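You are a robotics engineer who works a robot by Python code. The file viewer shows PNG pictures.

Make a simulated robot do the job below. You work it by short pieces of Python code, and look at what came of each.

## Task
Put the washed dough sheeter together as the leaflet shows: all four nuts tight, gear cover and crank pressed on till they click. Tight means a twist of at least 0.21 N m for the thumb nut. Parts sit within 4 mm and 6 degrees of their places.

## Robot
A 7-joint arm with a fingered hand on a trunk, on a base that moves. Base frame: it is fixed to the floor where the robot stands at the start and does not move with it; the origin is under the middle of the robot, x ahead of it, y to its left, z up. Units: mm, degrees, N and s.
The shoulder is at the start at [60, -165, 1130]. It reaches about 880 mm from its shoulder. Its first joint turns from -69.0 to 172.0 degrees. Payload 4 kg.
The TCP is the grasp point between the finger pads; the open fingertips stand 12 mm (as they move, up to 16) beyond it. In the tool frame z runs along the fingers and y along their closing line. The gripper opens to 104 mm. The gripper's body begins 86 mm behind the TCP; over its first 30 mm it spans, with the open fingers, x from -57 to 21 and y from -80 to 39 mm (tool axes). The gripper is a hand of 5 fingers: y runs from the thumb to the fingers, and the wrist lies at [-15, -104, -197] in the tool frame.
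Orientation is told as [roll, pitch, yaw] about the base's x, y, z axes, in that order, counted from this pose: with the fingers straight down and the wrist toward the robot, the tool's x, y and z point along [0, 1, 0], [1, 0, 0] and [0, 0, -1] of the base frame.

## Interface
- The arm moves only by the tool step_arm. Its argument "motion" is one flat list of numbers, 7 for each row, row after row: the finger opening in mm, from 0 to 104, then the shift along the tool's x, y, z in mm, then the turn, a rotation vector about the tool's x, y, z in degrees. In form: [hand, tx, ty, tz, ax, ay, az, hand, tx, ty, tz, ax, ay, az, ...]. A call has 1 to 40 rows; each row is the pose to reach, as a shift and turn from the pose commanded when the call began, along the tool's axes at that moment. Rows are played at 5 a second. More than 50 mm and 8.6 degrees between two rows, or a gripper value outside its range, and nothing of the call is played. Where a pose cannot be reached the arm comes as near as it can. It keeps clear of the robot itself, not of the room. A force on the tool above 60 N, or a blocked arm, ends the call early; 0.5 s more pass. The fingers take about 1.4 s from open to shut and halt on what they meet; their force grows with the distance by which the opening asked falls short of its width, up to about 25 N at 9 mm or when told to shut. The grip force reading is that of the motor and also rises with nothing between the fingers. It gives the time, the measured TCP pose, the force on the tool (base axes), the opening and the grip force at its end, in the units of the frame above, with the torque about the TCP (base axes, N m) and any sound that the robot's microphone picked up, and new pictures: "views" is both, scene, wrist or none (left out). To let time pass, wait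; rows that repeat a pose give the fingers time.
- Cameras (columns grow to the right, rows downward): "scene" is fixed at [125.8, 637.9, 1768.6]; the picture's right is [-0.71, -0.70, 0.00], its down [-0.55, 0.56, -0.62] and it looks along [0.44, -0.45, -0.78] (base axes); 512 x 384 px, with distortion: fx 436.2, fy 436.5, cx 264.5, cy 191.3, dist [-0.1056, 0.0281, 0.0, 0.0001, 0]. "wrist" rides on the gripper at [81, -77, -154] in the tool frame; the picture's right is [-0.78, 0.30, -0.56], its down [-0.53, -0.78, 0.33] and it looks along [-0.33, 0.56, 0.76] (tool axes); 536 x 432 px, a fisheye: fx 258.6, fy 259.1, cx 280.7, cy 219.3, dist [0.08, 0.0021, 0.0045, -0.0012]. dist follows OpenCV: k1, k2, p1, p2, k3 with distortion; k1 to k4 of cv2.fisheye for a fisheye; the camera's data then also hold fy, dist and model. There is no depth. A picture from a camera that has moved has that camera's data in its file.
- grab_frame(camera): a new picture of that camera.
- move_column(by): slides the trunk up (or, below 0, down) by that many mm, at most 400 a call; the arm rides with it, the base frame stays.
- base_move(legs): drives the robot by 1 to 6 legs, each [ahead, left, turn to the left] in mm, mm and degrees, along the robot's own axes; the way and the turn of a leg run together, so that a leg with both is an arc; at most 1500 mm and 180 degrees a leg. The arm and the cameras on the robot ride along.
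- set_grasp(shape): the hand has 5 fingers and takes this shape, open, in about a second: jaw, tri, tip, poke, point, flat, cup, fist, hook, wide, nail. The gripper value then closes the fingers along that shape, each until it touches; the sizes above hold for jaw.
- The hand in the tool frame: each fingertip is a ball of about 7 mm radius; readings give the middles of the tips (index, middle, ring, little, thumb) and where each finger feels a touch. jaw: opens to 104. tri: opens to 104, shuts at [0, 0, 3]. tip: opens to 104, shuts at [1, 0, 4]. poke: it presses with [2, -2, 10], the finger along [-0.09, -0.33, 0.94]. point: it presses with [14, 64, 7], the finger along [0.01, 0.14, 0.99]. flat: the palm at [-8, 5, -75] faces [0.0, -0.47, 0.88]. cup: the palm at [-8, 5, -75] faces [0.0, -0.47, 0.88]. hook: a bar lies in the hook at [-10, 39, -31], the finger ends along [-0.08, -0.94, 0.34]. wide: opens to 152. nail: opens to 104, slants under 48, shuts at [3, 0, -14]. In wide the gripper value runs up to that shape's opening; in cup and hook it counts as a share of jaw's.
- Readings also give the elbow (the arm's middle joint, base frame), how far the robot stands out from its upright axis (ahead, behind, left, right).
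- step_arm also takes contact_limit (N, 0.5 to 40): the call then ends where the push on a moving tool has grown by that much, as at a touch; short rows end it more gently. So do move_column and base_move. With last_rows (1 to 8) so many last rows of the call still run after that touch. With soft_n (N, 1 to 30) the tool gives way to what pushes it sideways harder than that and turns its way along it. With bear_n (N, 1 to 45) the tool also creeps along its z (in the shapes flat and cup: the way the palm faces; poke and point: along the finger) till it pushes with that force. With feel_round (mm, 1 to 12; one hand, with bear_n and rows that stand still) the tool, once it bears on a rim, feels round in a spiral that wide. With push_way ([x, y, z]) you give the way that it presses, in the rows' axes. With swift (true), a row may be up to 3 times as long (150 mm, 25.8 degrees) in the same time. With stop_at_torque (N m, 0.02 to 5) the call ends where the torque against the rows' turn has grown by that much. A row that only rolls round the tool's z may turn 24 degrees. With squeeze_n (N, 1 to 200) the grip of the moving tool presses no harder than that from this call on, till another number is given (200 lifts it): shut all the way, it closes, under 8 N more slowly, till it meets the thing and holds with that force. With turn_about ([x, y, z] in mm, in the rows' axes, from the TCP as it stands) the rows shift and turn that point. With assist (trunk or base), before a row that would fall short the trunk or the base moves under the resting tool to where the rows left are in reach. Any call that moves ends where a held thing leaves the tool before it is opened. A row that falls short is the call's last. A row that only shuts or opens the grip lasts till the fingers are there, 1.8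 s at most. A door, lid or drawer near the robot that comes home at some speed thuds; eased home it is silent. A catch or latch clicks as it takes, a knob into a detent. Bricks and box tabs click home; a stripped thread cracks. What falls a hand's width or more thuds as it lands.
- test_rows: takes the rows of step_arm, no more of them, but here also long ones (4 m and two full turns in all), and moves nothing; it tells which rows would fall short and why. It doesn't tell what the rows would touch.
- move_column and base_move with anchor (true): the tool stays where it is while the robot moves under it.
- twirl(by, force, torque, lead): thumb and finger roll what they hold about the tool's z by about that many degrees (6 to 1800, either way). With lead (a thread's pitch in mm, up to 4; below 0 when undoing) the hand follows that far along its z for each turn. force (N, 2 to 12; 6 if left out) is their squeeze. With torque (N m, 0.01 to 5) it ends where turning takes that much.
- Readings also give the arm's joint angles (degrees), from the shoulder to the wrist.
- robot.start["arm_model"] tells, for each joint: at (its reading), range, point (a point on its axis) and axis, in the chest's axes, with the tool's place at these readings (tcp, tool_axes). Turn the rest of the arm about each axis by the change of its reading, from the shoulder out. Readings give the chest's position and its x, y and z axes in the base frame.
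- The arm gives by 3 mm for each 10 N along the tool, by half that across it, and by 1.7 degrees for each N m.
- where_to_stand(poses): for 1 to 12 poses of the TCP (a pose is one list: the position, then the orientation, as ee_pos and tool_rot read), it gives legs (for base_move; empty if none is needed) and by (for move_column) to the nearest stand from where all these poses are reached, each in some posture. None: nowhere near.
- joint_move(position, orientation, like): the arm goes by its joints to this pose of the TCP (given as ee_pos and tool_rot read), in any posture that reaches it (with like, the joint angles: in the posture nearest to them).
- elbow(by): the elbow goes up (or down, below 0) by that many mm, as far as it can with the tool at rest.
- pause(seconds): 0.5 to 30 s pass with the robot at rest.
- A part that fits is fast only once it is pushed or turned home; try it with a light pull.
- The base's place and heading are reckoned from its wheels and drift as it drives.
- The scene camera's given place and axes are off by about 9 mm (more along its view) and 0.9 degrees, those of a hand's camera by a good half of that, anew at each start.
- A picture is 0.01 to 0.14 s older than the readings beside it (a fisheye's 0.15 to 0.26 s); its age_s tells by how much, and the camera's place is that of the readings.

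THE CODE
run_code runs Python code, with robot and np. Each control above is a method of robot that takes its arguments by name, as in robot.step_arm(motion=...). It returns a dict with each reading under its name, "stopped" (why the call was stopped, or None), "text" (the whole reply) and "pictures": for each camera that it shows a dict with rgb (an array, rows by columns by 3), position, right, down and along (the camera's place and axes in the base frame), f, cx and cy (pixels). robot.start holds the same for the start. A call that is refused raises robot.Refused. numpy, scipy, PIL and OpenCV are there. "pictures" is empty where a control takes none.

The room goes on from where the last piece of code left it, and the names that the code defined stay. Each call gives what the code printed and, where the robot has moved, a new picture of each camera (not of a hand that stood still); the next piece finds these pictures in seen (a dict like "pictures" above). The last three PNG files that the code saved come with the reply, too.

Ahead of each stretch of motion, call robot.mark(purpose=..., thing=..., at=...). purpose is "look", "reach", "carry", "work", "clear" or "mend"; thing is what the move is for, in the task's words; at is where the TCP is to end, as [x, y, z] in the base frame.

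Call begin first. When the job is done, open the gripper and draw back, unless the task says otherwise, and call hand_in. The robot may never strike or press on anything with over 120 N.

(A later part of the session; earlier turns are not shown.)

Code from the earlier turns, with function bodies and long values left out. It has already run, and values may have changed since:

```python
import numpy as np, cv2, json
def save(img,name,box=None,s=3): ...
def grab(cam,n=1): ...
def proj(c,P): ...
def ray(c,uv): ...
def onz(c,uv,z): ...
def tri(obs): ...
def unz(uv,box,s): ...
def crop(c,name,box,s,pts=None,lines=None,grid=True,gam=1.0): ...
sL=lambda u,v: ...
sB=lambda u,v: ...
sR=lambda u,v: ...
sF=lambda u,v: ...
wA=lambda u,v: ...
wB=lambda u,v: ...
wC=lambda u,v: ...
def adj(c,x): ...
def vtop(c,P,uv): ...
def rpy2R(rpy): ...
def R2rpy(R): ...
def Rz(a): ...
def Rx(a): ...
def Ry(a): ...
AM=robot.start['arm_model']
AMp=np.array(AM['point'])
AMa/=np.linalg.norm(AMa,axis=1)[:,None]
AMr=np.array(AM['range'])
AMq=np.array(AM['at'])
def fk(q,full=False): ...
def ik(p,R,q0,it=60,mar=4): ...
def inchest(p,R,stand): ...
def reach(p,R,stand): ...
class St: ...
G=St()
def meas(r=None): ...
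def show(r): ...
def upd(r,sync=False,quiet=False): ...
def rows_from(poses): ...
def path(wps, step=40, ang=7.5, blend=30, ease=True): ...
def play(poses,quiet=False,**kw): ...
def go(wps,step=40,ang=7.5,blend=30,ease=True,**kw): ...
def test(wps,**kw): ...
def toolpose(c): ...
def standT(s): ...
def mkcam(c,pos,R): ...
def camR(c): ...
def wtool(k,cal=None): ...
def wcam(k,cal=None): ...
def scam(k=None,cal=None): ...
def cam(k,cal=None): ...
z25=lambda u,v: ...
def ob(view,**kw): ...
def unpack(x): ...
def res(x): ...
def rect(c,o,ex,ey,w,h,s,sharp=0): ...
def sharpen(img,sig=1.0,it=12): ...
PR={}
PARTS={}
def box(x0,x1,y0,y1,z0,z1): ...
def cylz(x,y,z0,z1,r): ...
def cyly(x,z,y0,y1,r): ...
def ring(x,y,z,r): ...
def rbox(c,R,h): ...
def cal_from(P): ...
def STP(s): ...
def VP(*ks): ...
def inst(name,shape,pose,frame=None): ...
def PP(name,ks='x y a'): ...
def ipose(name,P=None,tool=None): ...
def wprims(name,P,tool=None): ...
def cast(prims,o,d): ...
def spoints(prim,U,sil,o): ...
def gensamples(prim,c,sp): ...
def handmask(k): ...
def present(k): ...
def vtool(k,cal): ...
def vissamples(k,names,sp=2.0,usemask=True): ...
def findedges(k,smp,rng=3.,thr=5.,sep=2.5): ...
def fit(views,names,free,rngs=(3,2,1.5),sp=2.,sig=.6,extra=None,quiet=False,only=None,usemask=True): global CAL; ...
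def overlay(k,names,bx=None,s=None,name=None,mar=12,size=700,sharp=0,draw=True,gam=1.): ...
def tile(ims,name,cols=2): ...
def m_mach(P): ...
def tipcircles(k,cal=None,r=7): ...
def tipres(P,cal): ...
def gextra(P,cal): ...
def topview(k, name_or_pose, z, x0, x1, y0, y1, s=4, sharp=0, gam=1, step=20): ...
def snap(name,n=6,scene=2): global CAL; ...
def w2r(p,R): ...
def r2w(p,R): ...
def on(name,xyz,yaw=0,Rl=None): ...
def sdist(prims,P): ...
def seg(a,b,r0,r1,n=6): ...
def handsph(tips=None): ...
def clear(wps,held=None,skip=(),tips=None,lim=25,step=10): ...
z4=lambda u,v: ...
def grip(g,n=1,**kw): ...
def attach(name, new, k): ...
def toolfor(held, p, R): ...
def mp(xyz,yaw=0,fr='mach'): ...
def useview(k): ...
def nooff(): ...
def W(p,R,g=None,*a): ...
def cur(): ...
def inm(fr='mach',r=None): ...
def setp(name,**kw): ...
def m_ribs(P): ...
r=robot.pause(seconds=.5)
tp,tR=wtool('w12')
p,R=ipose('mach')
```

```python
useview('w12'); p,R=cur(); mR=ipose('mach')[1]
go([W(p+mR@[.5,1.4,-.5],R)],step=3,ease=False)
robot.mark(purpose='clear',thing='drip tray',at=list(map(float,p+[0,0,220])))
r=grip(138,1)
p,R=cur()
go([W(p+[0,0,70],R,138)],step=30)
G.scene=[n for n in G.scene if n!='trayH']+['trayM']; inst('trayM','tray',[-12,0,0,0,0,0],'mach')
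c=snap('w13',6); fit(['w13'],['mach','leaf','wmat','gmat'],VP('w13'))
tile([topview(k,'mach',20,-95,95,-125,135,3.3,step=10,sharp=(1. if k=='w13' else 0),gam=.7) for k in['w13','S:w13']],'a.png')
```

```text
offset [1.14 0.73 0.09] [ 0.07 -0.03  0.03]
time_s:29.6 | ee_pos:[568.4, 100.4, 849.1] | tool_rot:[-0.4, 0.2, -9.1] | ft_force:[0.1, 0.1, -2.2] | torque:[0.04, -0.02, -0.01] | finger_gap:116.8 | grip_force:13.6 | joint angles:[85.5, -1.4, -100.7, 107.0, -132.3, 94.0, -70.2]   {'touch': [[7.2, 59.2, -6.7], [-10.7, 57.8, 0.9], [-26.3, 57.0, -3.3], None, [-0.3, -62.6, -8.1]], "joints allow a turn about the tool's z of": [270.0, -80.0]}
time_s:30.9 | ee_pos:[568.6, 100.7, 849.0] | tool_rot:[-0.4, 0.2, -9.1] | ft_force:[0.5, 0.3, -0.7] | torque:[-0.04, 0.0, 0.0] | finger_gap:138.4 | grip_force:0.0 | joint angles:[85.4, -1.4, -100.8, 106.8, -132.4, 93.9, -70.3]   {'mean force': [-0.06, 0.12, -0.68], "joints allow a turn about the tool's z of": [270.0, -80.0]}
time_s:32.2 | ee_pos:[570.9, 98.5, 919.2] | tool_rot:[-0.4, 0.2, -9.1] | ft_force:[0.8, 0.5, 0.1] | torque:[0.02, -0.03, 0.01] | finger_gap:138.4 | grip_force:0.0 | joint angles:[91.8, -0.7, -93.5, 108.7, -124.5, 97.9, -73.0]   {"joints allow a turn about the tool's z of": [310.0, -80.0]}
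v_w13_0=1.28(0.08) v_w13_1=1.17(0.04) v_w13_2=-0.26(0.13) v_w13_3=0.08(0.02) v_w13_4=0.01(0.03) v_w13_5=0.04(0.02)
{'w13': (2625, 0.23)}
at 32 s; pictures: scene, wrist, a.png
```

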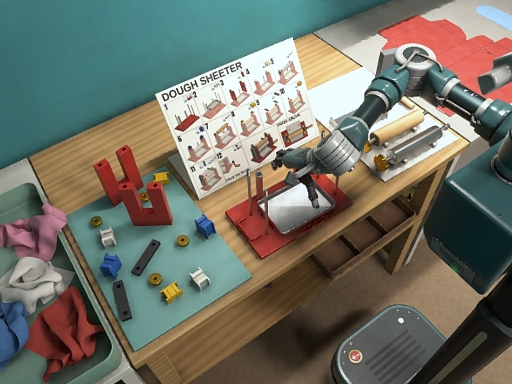

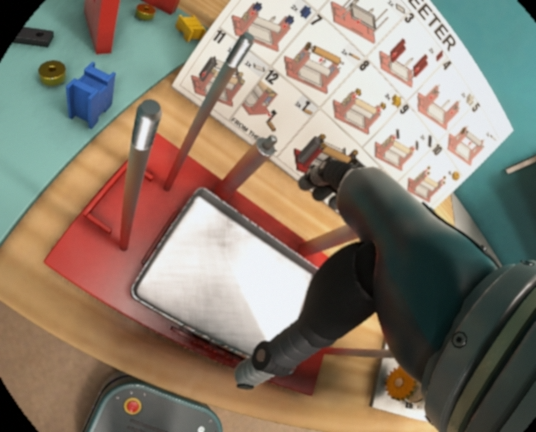

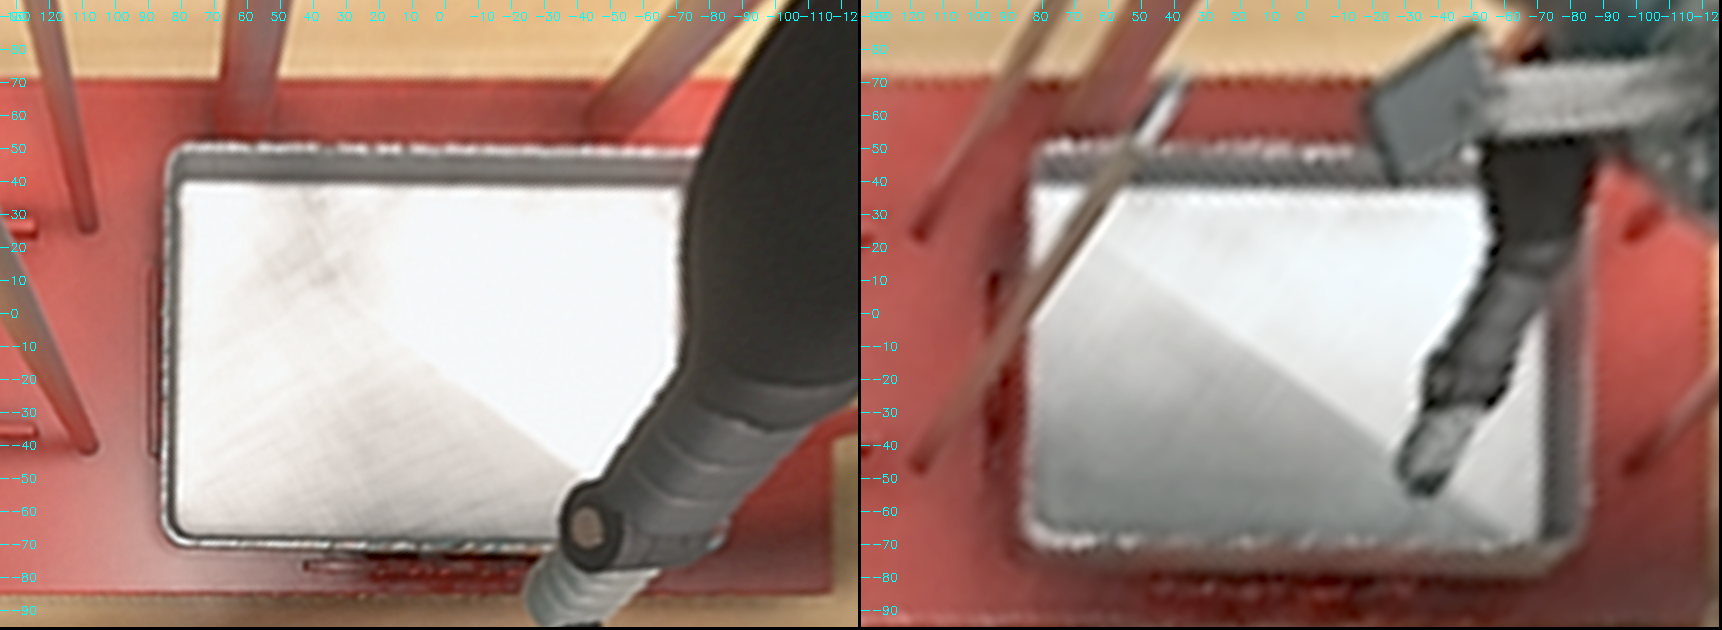

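```python
PR['th']=24; S=cam('S'); zm=PR['gmat.z']=PR['wmat.z']=825.
for n in['tray','feed','cover']: PR[n+'.z']=zm
PR.update(Fw=52,Ft=11,Fh=152,Fs=19,Fb=62,Fhr=5.5)
def m_frame(P): return [box(s*P['Fs'],s*P['Fw'],-P['Ft'],P['Ft'],0,P['Fh']) for s in(-1,1)]+[box(-P['Fs'],P['Fs'],-P['Ft'],P['Ft'],0,P['Fb'])]+[ring(s*P['rdx'],0,P['Fh'],P['Fhr']) for s in(-1,1)]
PARTS['frame']=m_frame
def two(name,shape,u,v,h):
    a=onz(S,sL(*u),zm+h); b=onz(S,sL(*v),zm+h); d=a-b; print(name,a,b,np.linalg.norm(d)); inst(name,shape,[*((a+b)/2)[:2],zm,0,0,np.degrees(np.arctan2(d[1],d[0]))])
two('fr1','frame',(389,307),(570,301),152); two('fr2','frame',(240,179),(384,85),152)
PR.update(Bl=50,Bw=11,Bh=10,Bhr=5.5); PARTS['bar']=lambda P:[box(-P['Bl'],P['Bl'],-P['Bw'],P['Bw'],0,P['Bh'])]+[ring(s*P['rdx'],0,P['Bh'],P['Bhr']) for s in(-1,1)]
two('barA','bar',(351,907),(391,1067),10); two('barB','bar',(561,655),(468,799),10)
PR.update(Nr=14,Nh=14,Nhr=4); PARTS['nut']=lambda P:[cylz(0,0,0,P['Nh'],P['Nr']),ring(0,0,P['Nh'],P['Nhr'])]
for n,uv in dict(nutA=(735,629),nutB=(571,860),nutC=(213,513),nutD=(504,366)).items(): inst(n,'nut',[*onz(S,sL(*uv),zm+14)[:2],zm,0,0,0])
LP=['fr1','fr2','barA','barB','nutA','nutB','nutC','nutD']
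def addall(ns):
    G.scene0+=ns; G.scene+=ns
    for k in G.views:
        if 'inst' in G.views[k]: G.views[k]['inst']+=ns
addall(LP)
V=['S','w0','w1','w2','w10','w13']
fit(V,['fr1','fr2'],PP('fr1')+PP('fr2')+'Fw Ft Fh Fs Fb Fhr'.split())
fit(V,['barA','barB'],PP('barA')+PP('barB')+'Bl Bw Bh'.split())
fit(V+['w11','w12'],LP[4:],sum([PP(n,'x y') for n in LP[4:]],[])+['Nr','Nh'])
overlay('S',LP,(80,135,225,330),6,'a.png')
tile([crop(sharpen(cam('w11')['rgb']),None,(20,0,145,95),8),crop(sharpen(cam('w13')['rgb']),None,(50,50,130,135),8),crop(sharpen(cam('w2')['rgb']),None,(10,10,160,95),7),crop(sharpen(cam('w13')['rgb']),None,(160,0,220,55),8)],'b.png')
```

```text
fr1 [829.54 408.68 977.  ] [780.16 357.4  977.  ] 71.18904302331957
fr2 [932.51 412.99 977.  ] [934.12 341.09 977.  ] 71.9151500135228
barA [712.65 551.88 835.  ] [646.22 579.01 835.  ] 71.75588775343458
barB [746.85 423.92 835.  ] [718.97 491.13 835.  ] 72.76134599587866
fr1.x=806.46(0.28) fr1.y=382.62(0.17) fr1.a=45.93(0.23) fr2.x=935.08(0.47) fr2.y=376.98(0.22) fr2.a=91.18(0.75) Fw=49.55(0.22) Ft=9.69(0.12) Fh=150.55(0.41) Fs=15.93(0.25) Fb=53.55(0.97) Fhr=4.18(0.53)
{'S': (439, 0.18), 'w0': (286, 0.23), 'w1': (367, 0.25), 'w2': (337, 0.24), 'w10': (50, 0.34), 'w13': (121, 0.17)}
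barA.x=680.94(0.80) barA.y=566.25(0.46) barA.a=-22.26(0.71) barB.x=734.09(0.52) barB.y=459.68(0.48) barB.a=-67.47(0.65) Bl=49.70(0.49) Bw=11.60(0.31) Bh=7.72(0.55)
{'S': (175, 0.59), 'w0': (119, 0.44), 'w1': (167, 0.25), 'w2': (62, 0.33), 'w13': (38, 0.21)}
nutA.x=702.62(0.32) nutA.y=369.43(0.29) nutB.x=664.80(0.72) nutB.y=480.38(0.58) nutC.x=911.93(1.03) nutC.y=489.65(0.68) nutD.x=887.76(0.80) nutD.y=354.74(0.52) Nr=14.27(0.15) Nh=14.53(0.39)
{'S': (135, 0.58), 'w0': (97, 0.37), 'w1': (128, 0.44), 'w2': (100, 0.43), 'w10': (69, 0.43), 'w13': (117, 0.31), 'w11': (38, 0.61), 'w12': (32, 0.51)}
at 32 s; pictures: a.png, b.png
```

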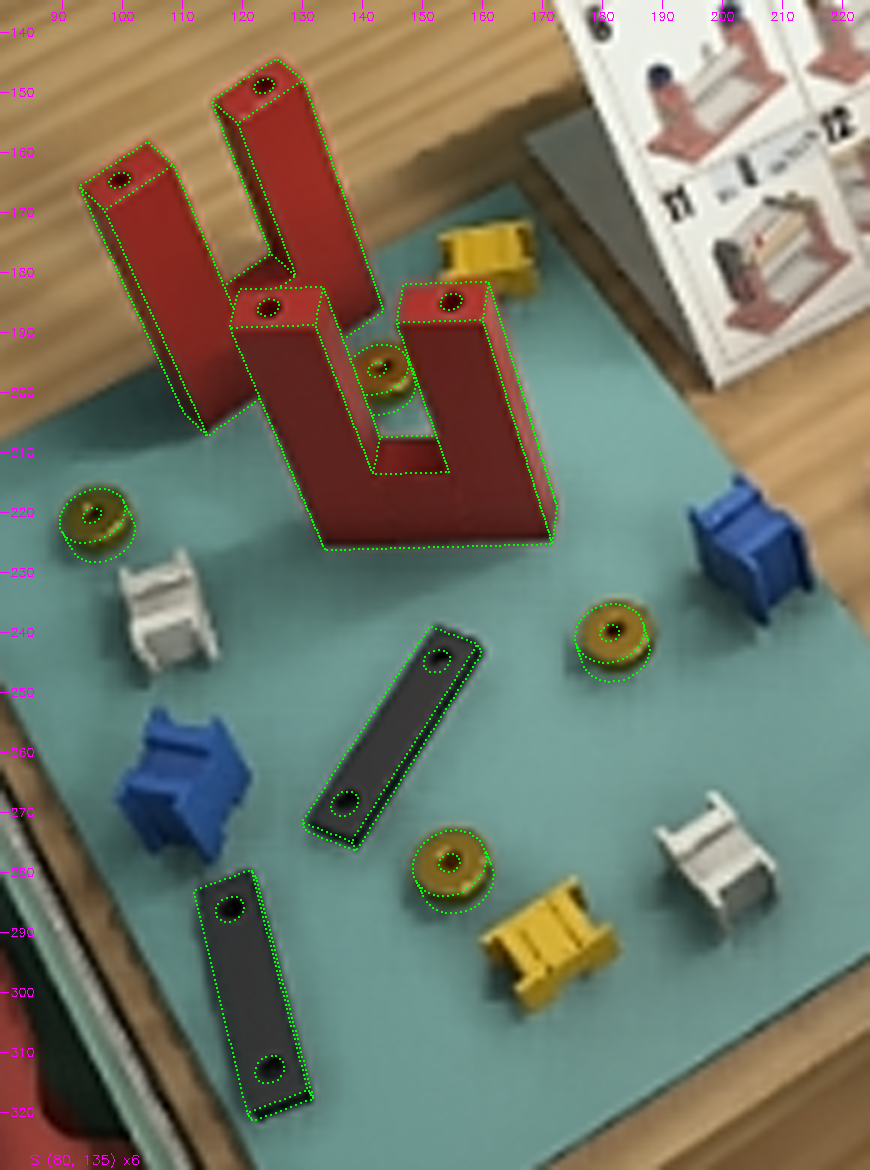

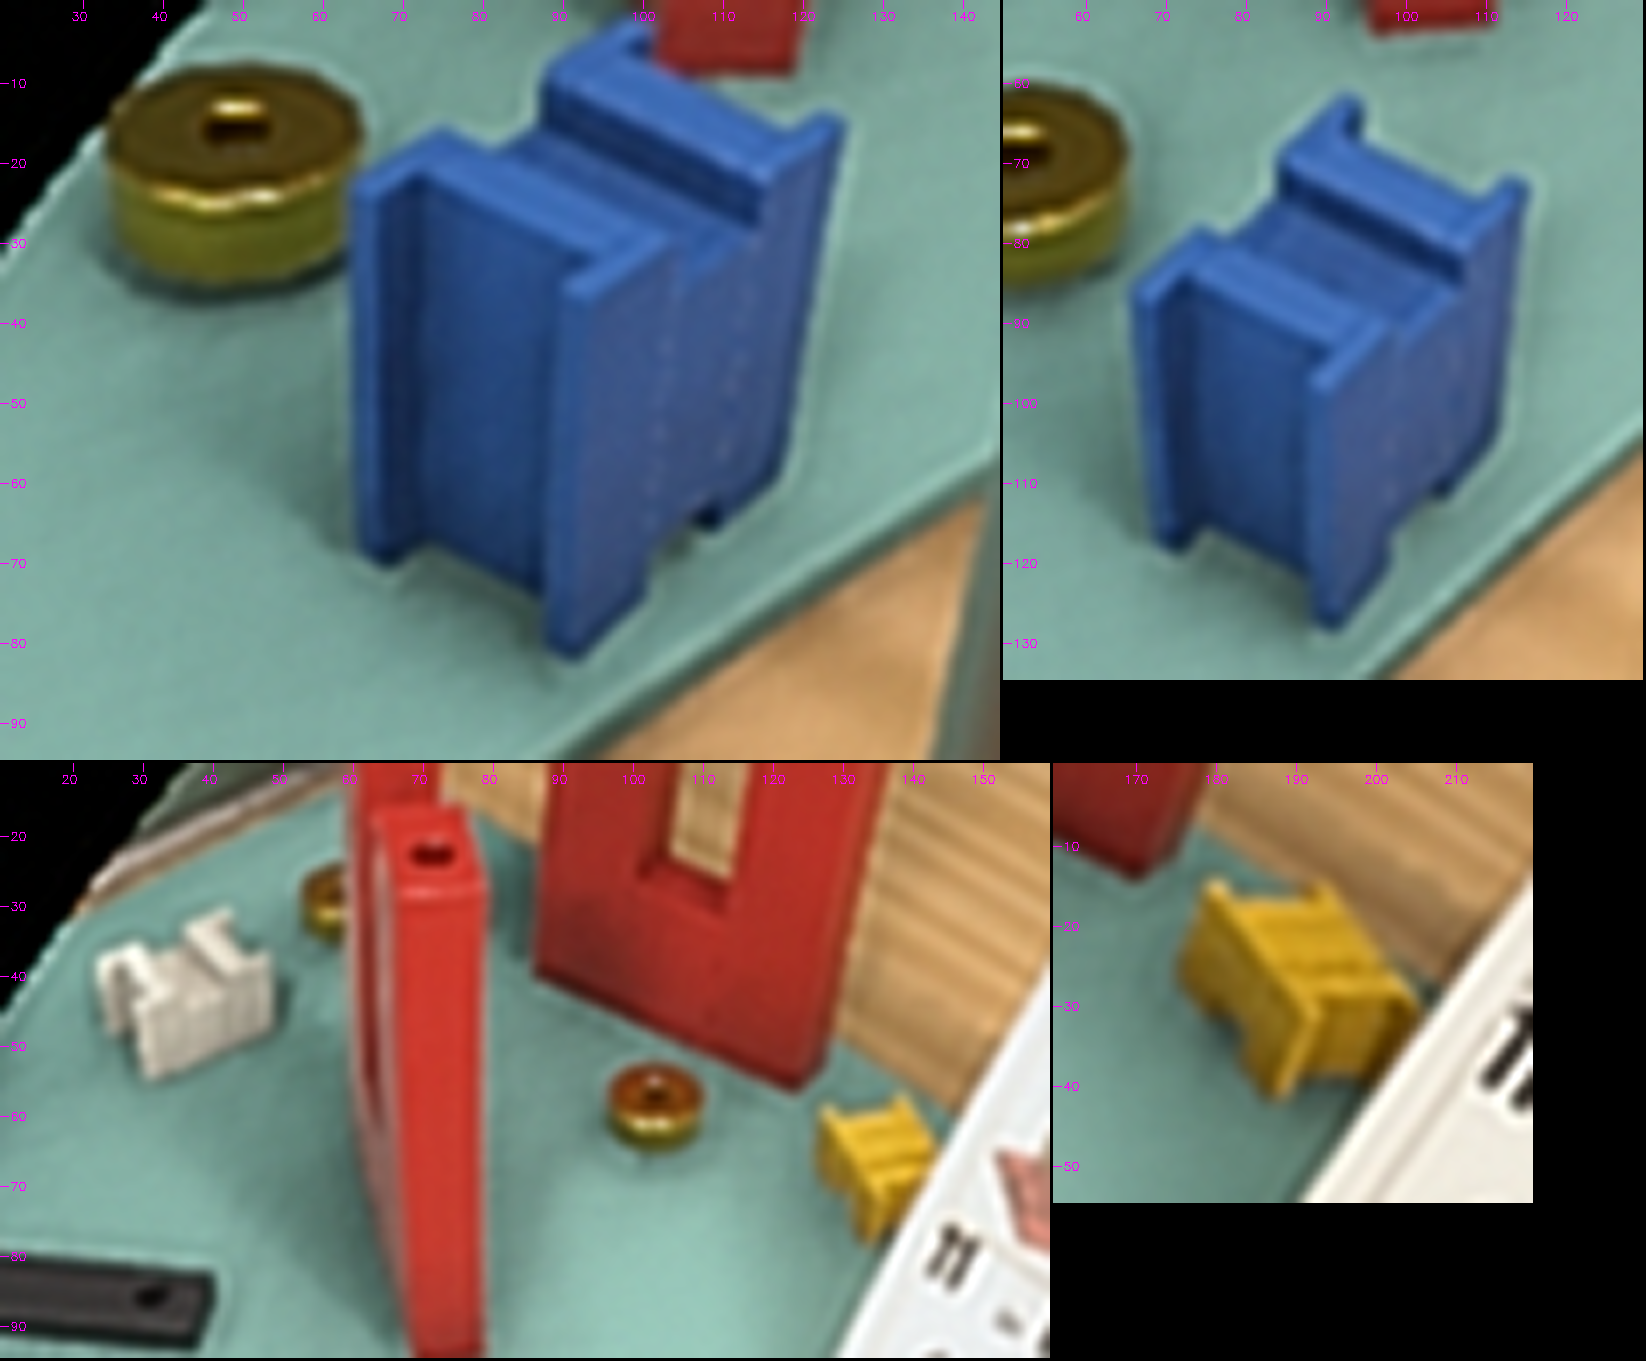

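```python
PR.update(Kc=14.5,Kw=22,Kt=14.5,Kg=11.5,Kn=8.5,Km=7,Kd=7,Ke=5,hW=26,hB=47,hY=22)
def m_block(P,h,top,bot):
    c,w,t,g=P['Kc'],P['Kw'],P['Kt'],P['Kg']; n=P['Kn'] if top else P['Km']; m=P['Km'] if bot else n
    o=[box(sx*c,sx*w,sy*g,sy*t,0,h) for sx in(-1,1) for sy in(-1,1)]+[box(s*n,s*c,-t,t,0,h) for s in(-1,1)]
    o.append(box(-n,n,-t,t,P['Ke'] if bot else 0,h-(P['Kd'] if top else 0)))
    if top and bot: o+=[box(s*m,s*n,-t,t,0,P['Ke']) for s in(-1,1)]
    return o
PARTS['white']=lambda P:m_block(P,P['hW'],1,0); PARTS['blue']=lambda P:m_block(P,P['hB'],1,1); PARTS['yellow']=lambda P:m_block(P,P['hY'],0,1)
def blk(name,shape,cs,h):
    # four top corners in the scene picture: two ends of one flange, then the same ends of the other
    P=onz(S,np.array([unz(c,(80,135),6) for c in cs]),zm+h); d=P[0]-P[1]+P[2]-P[3]; print(name,np.linalg.norm(d)/2,np.linalg.norm(P[0]-P[2]),np.linalg.norm(P[1]-P[3])); inst(name,shape,[*P.mean(0)[:2],zm,0,0,np.degrees(np.arctan2(d[1],d[0]))])
blk('wh1','white',[(660,830),(715,890),(715,793),(772,862)],26)
blk('wh2','white',[(120,568),(135,635),(182,550),(203,618)],26)
blk('bl1','blue',[(690,510),(745,560),(740,477),(797,525)],47)
blk('bl2','blue',[(160,708),(117,795),(218,718),(178,808)],47)
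blk('ye1','yellow',[(482,940),(573,880),(520,990),(608,925)],22)
blk('ye2','yellow',[(440,230),(528,220),(448,272),(535,262)],22)
BP=['wh1','wh2','bl1','bl2','ye1','ye2']; addall(BP)
fit(V+['w11','w12'],BP,sum([PP(n) for n in BP],[]),rngs=(3,2))
fit(V+['w11','w12'],BP,sum([PP(n) for n in BP],[])+'Kc Kw Kt Kg Kn Km Kd Ke hW hB hY'.split(),rngs=(2,1.5,1.5))
overlay('S',BP,(90,160,225,310),6,'a.png')
tile([overlay('w11',BP,(50,0,145,95),8,sharp=1.),overlay('w13',BP,(50,50,130,135),8,sharp=1.),overlay('w2',BP,(10,10,160,95),7,sharp=1.),overlay('w13',BP,(160,0,220,55),8,sharp=1.)],'b.png')
```

```text
wh1 36.78397849637311 25.59790166072843 23.91535852569713
wh2 37.03392253154635 26.405033265693113 28.25619981012575
bl1 35.27460780593889 25.363656174246884 26.1978213216145
bl2 40.250428176902595 24.806233461093786 25.96792477315954
ye1 40.37557928286554 26.69324301905733 24.55837852859696
ye2 40.377280742771795 26.952727203665265 26.75995416551525
wh1.x=589.27(0.63) wh1.y=407.50(0.45) wh1.a=-6.40(1.66) wh2.x=845.73(0.88) wh2.y=496.29(0.72) wh2.a=-21.37(2.46) bl1.x=686.43(0.13) bl1.y=306.15(0.11) bl1.a=0.74(0.35) bl2.x=762.41(0.69) bl2.y=537.33(0.44) bl2.a=-57.55(1.80) ye1.x=610.17(0.49) ye1.y=474.01(0.49) ye1.a=83.81(1.55) ye2.x=905.20(0.60) ye2.y=281.24(0.47) ye2.a=54.60(1.55)
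{'S': (503, 0.5), 'w0': (419, 0.54), 'w1': (471, 0.57), 'w2': (232, 0.69), 'w10': (278, 0.96), 'w13': (333, 0.82), 'w11': (276, 0.84), 'w12': (272, 1.02)}
wh1.x=588.86(0.74) wh1.y=407.42(0.47) wh1.a=-6.42(1.72) wh2.x=845.90(1.02) wh2.y=497.23(0.65) wh2.a=-24.00(2.38) bl1.x=686.20(0.25) bl1.y=306.41(0.17) bl1.a=-0.21(0.30) bl2.x=761.92(0.64) bl2.y=537.22(0.40) bl2.a=-57.56(1.67) ye1.x=610.27(0.51) ye1.y=474.03(0.43) ye1.a=83.84(1.56) ye2.x=905.74(0.83) ye2.y=282.44(0.44) ye2.a=54.57(1.58) Kc=15.12(0.17) Kw=20.91(0.18) Kt=13.99(0.10) Kg=10.49(0.10) Kn=7.50(0.20) Km=7.30(0.62) Kd=6.80(0.28) Ke=4.59(0.94) hW=26.20(1.01) hB=46.38(0.24) hY=21.68(0.61)
{'S': (449, 0.41), 'w0': (377, 0.37), 'w1': (449, 0.29), 'w2': (215, 0.48), 'w10': (267, 0.2), 'w13': (323, 0.3), 'w11': (278, 0.5), 'w12': (258, 0.26)}
at 32 s; pictures: a.png, b.png
```

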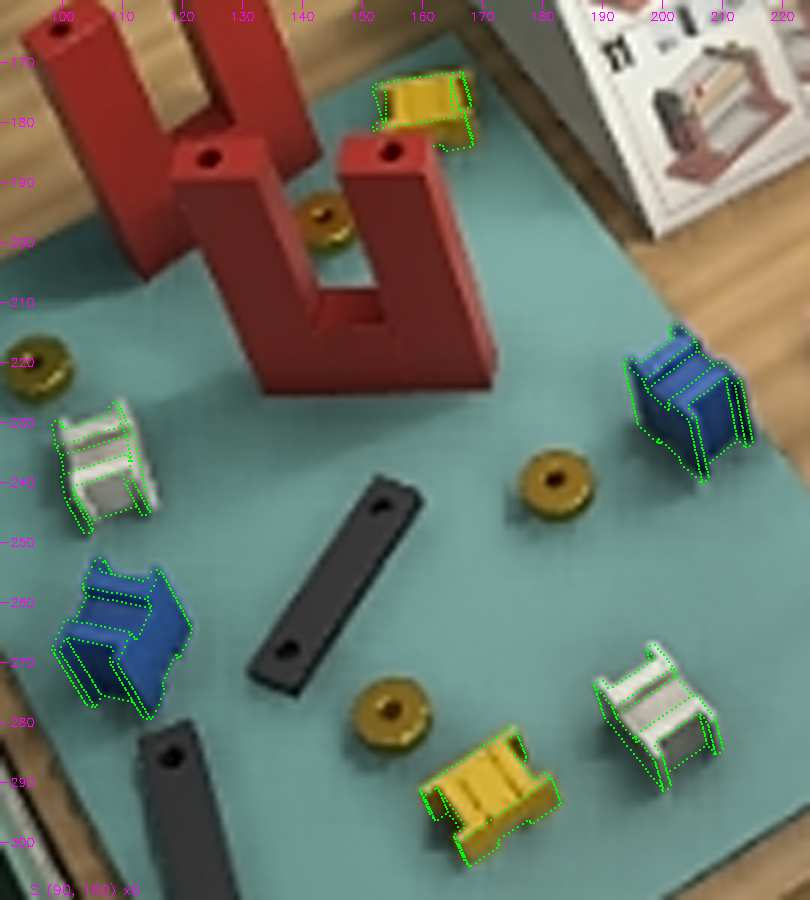

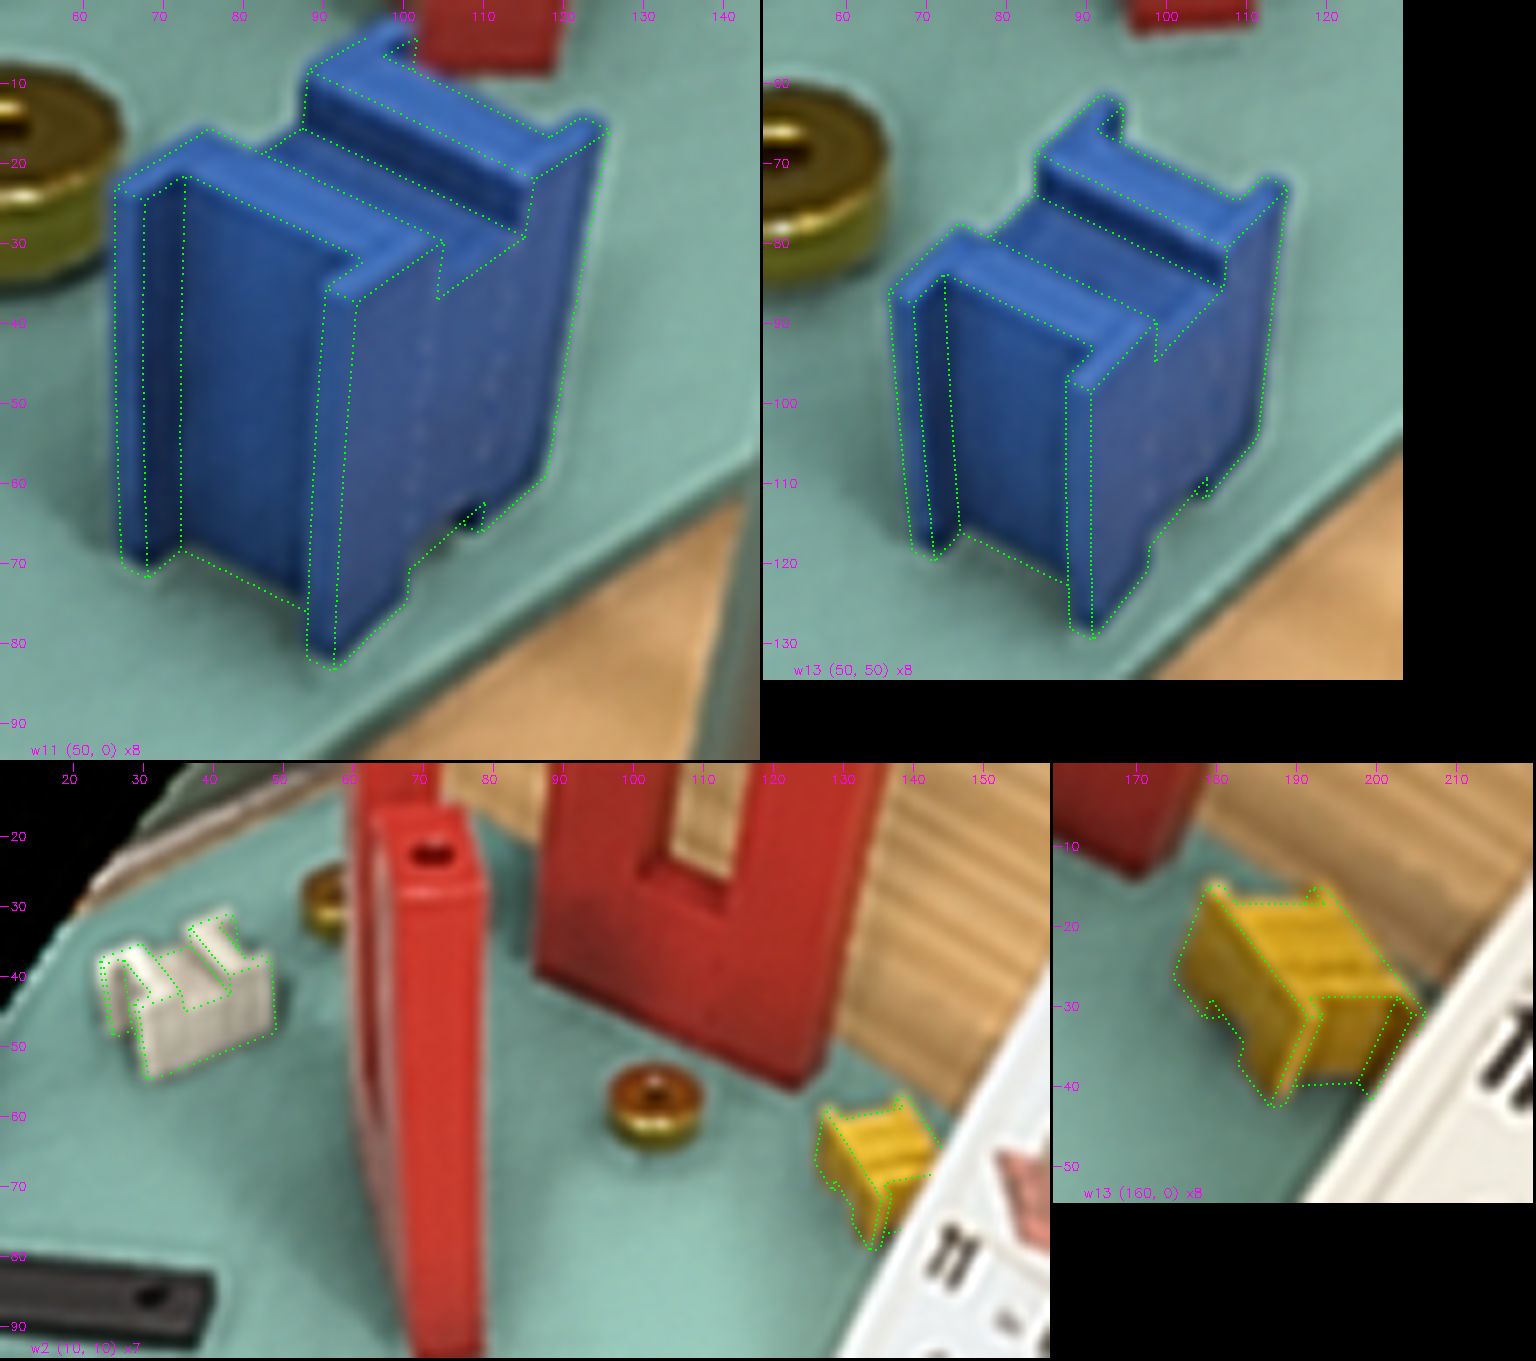

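```python
print('gas',onz(cam('w0'),(55,236),0),onz(cam('w0'),(88,205),0),onz(cam('w0'),(20,215),0),'valve',tri([(cam('w0'),(28,139)),(cam('w0'),(28,139.01))])[0] if 0 else '')
print('legs',onz(cam('w0'),(117,208),0),onz(cam('w0'),(107,198),0))
S=cam('S'); ed=[onz(S,unz(uv,(0,0),3),822) for uv in[(392,1085),(1408,428),(900,752)]]; print('edge',ed)
print('white table',onz(cam('w0'),(107,64),822),onz(cam('w0'),(47,15),822))
T={'fr1':on('fr1',(0,0,138)),'fr2':on('fr2',(0,0,138)),'wh1':on('wh1',(0,0,15),90),'wh2':on('wh2',(0,0,15),90),'bl1':on('bl1',(0,0,35),90),'bl2':on('bl2',(0,0,35),90),'ye1':on('ye1',(0,0,15),-90),'ye2':on('ye2',(0,0,15),-90),
'barA':on('barA',(0,0,10),90),'barB':on('barB',(0,0,10),90),'nutC':on('nutC',(0,0,10),20),'nutD':on('nutD',(0,0,10),0),'steel':on('steel',(0,15,0)),'wood':on('wood',(0,15,0)),
'frL':on('mach',(0,110,138)),'frLup':on('mach',(0,110,340)),'frR':on('mach',(0,-110,138)),'frRup':on('mach',(0,-110,340)),'blL':on('mach',(0,110,110),90),'blR':on('mach',(0,-110,110),90),'rol':on('mach',(0,15,80))}
WR={k:p+R@[-15,-104,-197] for k,(p,R) in T.items()}
e0=ed[0][:2]; ev=(ed[1]-ed[0])[:2]; ev/=np.linalg.norm(ev); en=np.array([-ev[1],ev[0]]); print(en)
def standat(y,h,gap=45):
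    a=np.radians(h)-np.arctan2(en[1],en[0]); ext=140*(abs(np.cos(a))+abs(np.sin(a)))+100
    x=e0[0]+(-(ext+gap)-(y-e0[1])*en[1])/en[0]; return x,y,h
for h in(-10,15,40):
  for y in(330,400,470):
    st=standat(y,h); sh=np.r_[st[:2],1100]+Rz(h)@[58,-165,0]; d={k:int(np.linalg.norm(w-sh)) for k,w in WR.items()}
    print(np.round(st),sh[:2],{k:v for k,v in d.items() if v>600 or v<330})
```

```text
gas [297.02 735.42   0.  ] [500.92 697.44   0.  ] [284.26 928.92   0.  ] valve 
legs [567.17 575.01   0.  ] [582.02 644.33   0.  ]
edge [array([552.82, 634.4 , 822.  ]), array([ 355.82, -463.26,  822.  ]), array([478.96, 180.16, 822.  ])]
white table [547.06 638.46 822.  ] [574.43 872.55 822.  ]
[ 0.98 -0.18]
[208. 330. -10.] [236.67 157.44] {'fr2': 727, 'wh2': 630, 'ye2': 604, 'nutC': 651, 'frL': 272, 'frR': 283, 'rol': 246}
[221. 400. -10.] [249.23 227.44] {'fr2': 707, 'nutC': 612, 'frL': 257, 'frR': 321, 'rol': 257}
[233. 470. -10.] [261.79 297.44] {'fr2': 693, 'ye1': 305, 'wood': 631, 'frL': 261, 'rol': 286}
[162. 330.  15.] [260.37 185.63] {'fr2': 699, 'nutC': 617, 'frL': 246, 'frR': 284, 'rol': 230}
[174. 400.  15.] [272.93 255.63] {'fr2': 682, 'wh1': 328, 'ye1': 322, 'frL': 239, 'frR': 329, 'rol': 251}
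[187. 470.  15.] [285.49 325.63] {'fr2': 671, 'wh1': 313, 'ye1': 270, 'steel': 614, 'wood': 652, 'frL': 252, 'rol': 288}
[151. 330.  40.] [301.03 240.88] {'fr2': 654, 'wh1': 304, 'ye1': 313, 'frL': 210, 'frR': 302, 'rol': 220}
[163. 400.  40.] [313.59 310.88] {'fr2': 642, 'wh1': 285, 'ye1': 257, 'wood': 632, 'frL': 222, 'rol': 259}
[176. 470.  40.] [326.15 380.88] {'fr2': 638, 'wh1': 284, 'ye1': 209, 'barB': 325, 'steel': 665, 'wood': 698, 'frL': 254, 'rol': 310}
at 32 s; pictures: none, as the robot has not moved
```

```python
TILT=Rx(-25)
T['fr2']=on('fr2',(0,0,138),Rl=TILT); T['fr1']=on('fr1',(0,0,138),Rl=TILT)
for k,y,z in[('frL',110,138),('frLup',110,340),('frR',-110,138),('frRup',-110,340)]: T[k]=on('mach',(0,y,z),Rl=TILT)
WR={k:p+R@[-15,-104,-197] for k,(p,R) in T.items()}; print(WR['fr2'],WR['frL'])
def ws(ks): 
    r=robot.where_to_stand(poses=[[*map(float,w2r(*T[k])[0]),*map(float,R2rpy(w2r(*T[k])[1]))] for k in ks]); print(ks,r['text'].replace('\n',' '))
ws(['fr1','fr2','frL','frR','frLup','frRup'])
ws(['fr2','frL','frR','wh1','wh2','blL','blR','steel','rol'])
ws(['fr2','frL','frR','wh1','wh2','blL','blR','wood','rol','nutC','ye2','ye1'])
SEEDS=[G.last['joint angles'],AMq,[60,40,-60,80,-30,60,-30],[90,60,-90,80,-90,40,-100]]
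for st in[standat(400,-10),standat(370,5)]:
    print(np.round(st))
    for k,(p,R) in T.items():
        q,e=reach(p,R,(*st,1130)); pts=fk(q,True)[2]; print(k,np.round(q),round(e,1),np.round(np.r_[st[:2],1130]+Rz(st[2])@pts[3]))
```

```text
[ 867.57  271.57 1147.88] [ 513.48  287.5  1153.65]
['fr1', 'fr2', 'frL', 'frR', 'frLup', 'frRup'] legs: [[150.0, 225.0, 0.0]] by: -200.0
['fr2', 'frL', 'frR', 'wh1', 'wh2', 'blL', 'blR', 'steel', 'rol'] legs: [[150.0, 375.0, 0.0], [0.0, 0.0, 15.0]] by: -300.0
['fr2', 'frL', 'frR', 'wh1', 'wh2', 'blL', 'blR', 'wood', 'rol', 'nutC', 'ye2', 'ye1'] legs: [[150.0, 375.0, 0.0], [0.0, 0.0, 15.0]] by: -300.0
[221. 400. -10.]
fr1 [ 102.   21. -101.  101. -120.   57. -152.] 0.4 [ 545.   70. 1193.]
fr2 [ 103.    6. -119.   48.  -28.   47.   90.] 0.2 [ 574.  150. 1197.]
wh1 [ 120.   14. -143.  121.  -15.    4.  110.] 0.3 [ 529.  108. 1285.]
wh2 [ 104.  -11. -143.   57.   -3.   30.  121.] 0.1 [ 583.  245. 1197.]
bl1 [ 107.   34. -126.   99.  -41.   40.  113.] 0.3 [ 495.    2. 1201.]
bl2 [  87.    3.  -99.   89. -122.   56. -125.] 0.0 [ 584.  168. 1112.]
ye1 [  85.    4. -104.  120. -135.   96.  -65.] 0.5 [ 583.  165. 1097.]
ye2 [  85.   11.  -98.   65. -128.   75.  -92.] 0.0 [ 573.  125. 1096.]
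barA [  90.    4. -107.   94. -104.   38. -160.] 0.0 [ 584.  165. 1125.]
barB [  86.   15. -103.  103. -132.   60. -110.] 0.0 [ 566.  103. 1105.]
nutC [  83.   -6.  -97.   50. -113.   49. -144.] 0.1 [ 587.  224. 1085.]
nutD [  85.   13. -100.   73. -125.   57. -116.] 0.5 [ 568.  111. 1098.]
steel [  10.  114.  -58.   97.  -89.    4. -168.] 52.1 [ 184.  -83. 1253.]
wood [ -11.  107.  -27.   86.  -88.   13. -168.] 59.7 [ 227. -102. 1213.]
frL [ 104.   42.  -99.  139. -119.  108.  -96.] 0.4 [ 467.  -27. 1192.]
frLup [ 132.   41.  -90.  123.  -90.  111. -114.] 0.0 [ 410.  -13. 1311.]
frR [ 106.   90. -101.  139. -129.   85. -139.] 0.0 [ 208. -111. 1131.]
frRup [ 118.   77.  -73.  123. -105.  110. -153.] 0.1 [ 273. -109. 1179.]
blL [ 110.   66. -112.  119.  -58.   56.  132.] 0.2 [ 342.  -98. 1175.]
blR [ 78.  86. -76.  98. -54.  84. 102.] 0.3 [ 234. -113. 1126.]
rol [  69.   83.  -73.  140. -126.   71. -116.] 4.7 [ 252. -113. 1113.]
[184. 370.   5.]
fr1 [ 102.   34. -102.  101. -121.   60. -151.] 0.2 [ 558.   63. 1185.]
fr2 [ 104.   20. -122.   50.  -30.   45.   93.] 0.3 [ 581.  135. 1199.]
wh1 [ 117.   31. -142.  121.   97.  -10.   -4.] 0.4 [ 541.   70. 1253.]
wh2 [ 103.    4. -142.   58.  -12.   29.  128.] 0.0 [ 591.  228. 1191.]
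bl1 [ 109.   48. -130.  101.  -44.   39.  118.] 0.0 [ 506.  -11. 1198.]
bl2 [  88.   16.  -99.   88. -123.   56. -123.] 0.0 [ 593.  166. 1114.]
ye1 [  85.   15. -103.  119. -134.   97.  -63.] 0.0 [ 593.  168. 1099.]
ye2 [  85.   24.  -99.   66. -128.   76.  -89.] 0.0 [ 582.  116. 1100.]
barA [  90.   16. -107.   93. -105.   38. -157.] 0.0 [ 593.  163. 1124.]
barB [  87.   27. -103.  103. -132.   61. -107.] 0.1 [ 578.  101. 1108.]
nutC [  83.    7.  -97.   50. -112.   48. -141.] 0.1 [ 594.  218. 1089.]
nutD [  86.   27. -100.   74. -125.   58. -114.] 0.1 [ 578.  103. 1102.]
steel [  51.  122.  -95.  100.  -95.   10. -168.] 47.2 [ 153.  -98. 1231.]
wood [  56.  113.  -89.   90.  -95.   20. -168.] 49.5 [ 192. -118. 1193.]
frL [ 107.   53. -103.  139. -117.  111.  -92.] 0.1 [ 490.  -30. 1189.]
frLup [ 144.   48. -106.  123.  -88.  111. -111.] 0.0 [ 421.  -18. 1322.]
frR [ 103.  104.  -95.  140. -128.   90. -138.] 5.3 [ 227. -128. 1114.]
frRup [ 166.   87. -120.  124. -107.  111. -153.] 25.6 [ 304. -125. 1160.]
blL [ 102.   82. -101.  121.  -65.   60.  139.] 0.0 [ 354. -116. 1140.]
blR [ -19.  142.  -42.  102. -160.  -62. -138.] 0.0 [ 374.    2. 1372.]
rol [  67.   95.  -73.  140. -124.   69. -112.] 14.0 [ 276. -129. 1140.]
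at 32 s; pictures: scene, wrist
```

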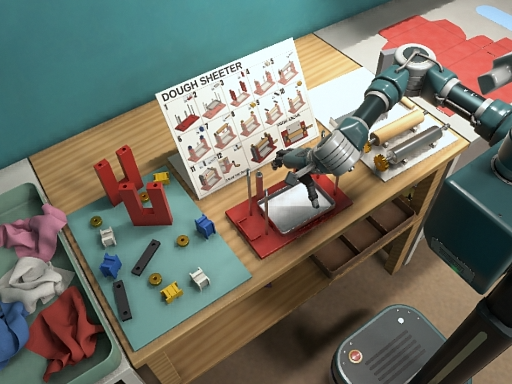

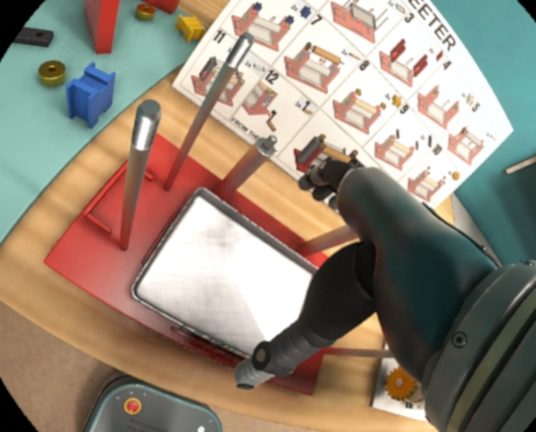

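```python
def rotv(a,deg):
    t=np.radians(deg); K=np.array([[0,-a[2],a[1]],[a[2],0,-a[0]],[-a[1],a[0],0]]); return np.eye(3)+np.sin(t)*K+(1-np.cos(t))*K@K
def pk1(a,u,v):
    u=u-a*(a@u); v=v-a*(a@v); return np.degrees(np.arctan2(a@np.cross(u,v),u@v))
def pk2(a1,a2,u,v):
    c=a1@a2; al=(c*(a2@u)-a1@v)/(c*c-1); be=(c*(a1@v)-a2@u)/(c*c-1); n=np.cross(a1,a2); g2=(u@u-al*al-be*be-2*al*be*c)/(n@n)
    if g2<0: return []
    return [(pk1(a1,z,v),pk1(a2,u,z)) for z in[al*a1+be*a2+s*np.sqrt(g2)*n for s in(1,-1)]]
wrap=lambda a:(np.asarray(a)+180)%360-180
SH=AMp[1]; WC=AMp[5]; TR=np.array(AM['tool_axes']).T; u_,s_,v_=np.linalg.svd(TR); TR=u_@v_; WT=TR.T@(WC-np.array(AM['tcp']))
q4s=np.arange(8,146,.25); d4=np.array([np.linalg.norm(AMp[3]+rotv(AMa[3],q-AMq[3])@(WC-AMp[3])-SH) for q in q4s]); print(WT,d4.max(),d4.min())
def iks(p,R,stand,q3s=np.arange(-140,1,10)):
    p,R=inchest(p,R,stand); w=p+R@WT-SH; d=np.linalg.norm(w); out=[]
    if d>d4.max() or d<d4.min(): return out
    q4=np.interp(-d,-d4,q4s); R4=rotv(AMa[3],q4-AMq[3]); v0=AMp[3]+R4@(WC-AMp[3])-SH
    for q3 in q3s:
        R3=rotv(AMa[2],q3-AMq[2]); v=R3@v0
        for a,b in pk2(AMa[0],AMa[1],v,w*np.linalg.norm(v)/d):
            q1,q2=wrap(a+AMq[0]),wrap(b+AMq[1])
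            if not(-66<q1<170 and -23<q2<147): continue
            R123=rotv(AMa[0],a)@rotv(AMa[1],b)@R3; M_=(R123@R4).T@R@TR.T; el=np.r_[stand[:2],stand[3]]+Rz(stand[2])@(SH+R123@(AMp[3]-SH))
            for e,f in pk2(AMa[4],AMa[5],AMa[6],M_@AMa[6]):
                M7=(rotv(AMa[4],e)@rotv(AMa[5],f)).T@M_; u=np.cross(AMa[6],[0,1,.3]); g=pk1(AMa[6],u,M7@u)
                q=np.r_[q1,q2,q3,q4,wrap(np.array([e,f,g])+AMq[4:])]; m=np.minimum(q-AMr[:,0],AMr[:,1]-q).min()
                if m>0: out.append((q,m,el))
    return out
def study(T,stands,zel=1050):
    for st in stands:
        print(np.round(st))
        for k,(p,R) in T.items():
            s=[x for x in iks(p,R,st) if x[2][2]>zel]; line=f'  {k:7s}'
            for nm,f in(('cur',lambda q:q[5]>0 and q[6]<60),('flip',lambda q:q[5]<0 and q[4]>-60)):
                c=[x for x in s if f(x[0])]
                line+=f' | {nm} '+('-' if not c else (lambda b:f'm{b[1]:.0f} {np.round(b[0]).astype(int).tolist()} ez{b[2][2]:.0f}')(max(c,key=lambda x:min(x[1],25)+.001*x[2][2])))
            print(line)
for k in['frLup','frRup','barB','nutD','ye1']: T.pop(k)
T['blL-']=on('mach',(0,110,110),-90); T['blR-']=on('mach',(0,-110,110),-90)
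study(T,[(*standat(400,-10),1130),(*standat(250,-10),1130)])
```

```text
[ -14.98 -104.5  -197.26] 661.1854494552679 233.30776927411947
[ 221.  400.  -10. 1130.]
  fr1     | cur m27 [117, 15, -120, 100, -113, 43, -142] ez1273 | flip m27 [117, 15, -120, 100, 67, -43, 38] ez1273
  fr2     | cur - | flip m32 [96, 9, -100, 48, 129, -52, -82] ez1160
  wh1     | cur - | flip m23 [101, 30, -120, 121, 92, -27, -9] ez1178
  wh2     | cur - | flip m24 [80, 1, -90, 57, 97, -50, -26] ez1071
  bl1     | cur - | flip m27 [103, 36, -120, 99, 133, -43, -63] ez1182
  bl2     | cur m26 [88, 3, -100, 89, -122, 55, -125] ez1114 | flip m26 [88, 3, -100, 89, 58, -55, 55] ez1114
  ye2     | cur m27 [96, 7, -120, 65, -111, 64, -85] ez1157 | flip m27 [96, 7, -120, 65, 69, -64, 95] ez1157
  barA    | cur m16 [102, -1, -120, 94, -95, 24, -156] ez1191 | flip m26 [93, 3, -110, 94, 78, -34, 21] ez1141
  nutC    | cur m17 [79, -6, -90, 50, -119, 52, -146] ez1068 | flip m17 [79, -6, -90, 50, 61, -52, 34] ez1068
  steel   | cur m5 [-61, 141, -60, 81, 93, 63, 59] ez1244 | flip m33 [52, 106, -80, 81, 131, -34, -42] ez1177
  wood    | cur - | flip m37 [7, 95, -30, 67, 127, -39, -38] ez1151
  frL     | cur m5 [144, 22, -140, 139, -106, 69, -80] ez1382 | flip m5 [144, 22, -140, 139, 74, -69, 100] ez1382
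  frR     | cur m5 [-4, 129, -10, 139, -126, 51, -112] ez1341 | flip m5 [-4, 129, -10, 139, 54, -51, 68] ez1341
  blL     | cur - | flip m25 [116, 65, -120, 119, 125, -53, -51] ez1192
  blR     | cur m7 [-27, 140, -20, 98, 9, 62, 52] ez1351 | flip m27 [119, 85, -120, 98, 128, -81, -80] ez1143
  rol     | cur m3 [-22, 134, 0, 141, -140, 36, -76] ez1341 | flip m3 [-22, 134, 0, 141, 40, -36, 104] ez1341
  blL-    | cur m17 [127, 23, -130, 120, -74, 92, -10] ez1311 | flip m5 [135, 15, -140, 120, 112, -81, 167] ez1355
  blR-    | cur m8 [126, 69, -130, 124, -106, 107, -40] ez1201 | flip m8 [126, 69, -130, 124, 74, -107, 140] ez1201
[ 194.  250.  -10. 1130.]
  fr1     | cur m19 [101, -4, -100, 78, -117, 59, -150] ez1189 | flip m19 [92, -4, -90, 78, 55, -67, 25] ez1145
  fr2     | cur - | flip -
  wh1     | cur m7 [124, -16, -140, 103, 60, 8, 60] ez1297 | flip m29 [94, 6, -110, 103, 86, -33, 5] ez1147
  wh2     | cur - | flip -
  bl1     | cur - | flip m27 [103, 13, -120, 89, 136, -35, -52] ez1194
  bl2     | cur - | flip -
  ye2     | cur m5 [80, -18, -90, 30, -134, 75, -99] ez1076 | flip m5 [80, -18, -90, 30, 46, -75, 81] ez1076
  barA    | cur m1 [82, -22, -100, 61, -98, 44, -171] ez1087 | flip m1 [82, -22, -100, 61, 82, -44, 9] ez1087
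  nutC    | cur - | flip -
  steel   | cur m20 [-6, 127, -50, 114, 83, 8, 33] ez1320 | flip m30 [20, 117, -60, 114, 95, -10, 10] ez1265
  wood    | cur m2 [26, 102, -50, 102, -90, 28, -170] ez1185 | flip m42 [11, 105, -40, 102, 94, -23, 10] ez1210
  frL     | cur m23 [133, 2, -120, 121, -93, 81, -76] ez1354 | flip m23 [133, 2, -120, 121, 87, -81, 104] ez1354
  frR     | cur m1 [141, 44, -140, 143, -116, 79, -93] ez1317 | flip m1 [141, 44, -140, 143, 64, -79, 87] ez1317
  blL     | cur - | flip m26 [116, 39, -120, 118, 121, -35, -29] ez1244
  blR     | cur - | flip m27 [117, 74, -120, 115, 126, -62, -60] ez1171
  rol     | cur m3 [132, 31, -140, 141, -127, 59, -60] ez1320 | flip m3 [132, 31, -140, 141, 53, -59, 120] ez1320
  blL-    | cur m20 [121, 0, -120, 102, -63, 95, -4] ez1297 | flip m7 [141, -16, -140, 102, 139, -74, 160] ez1371
  blR-    | cur m17 [126, 38, -130, 125, -84, 98, -14] ez1282 | flip m7 [134, 31, -140, 125, 100, -88, 164] ez1324
at 32 s; pictures: none, as the robot has not moved
```

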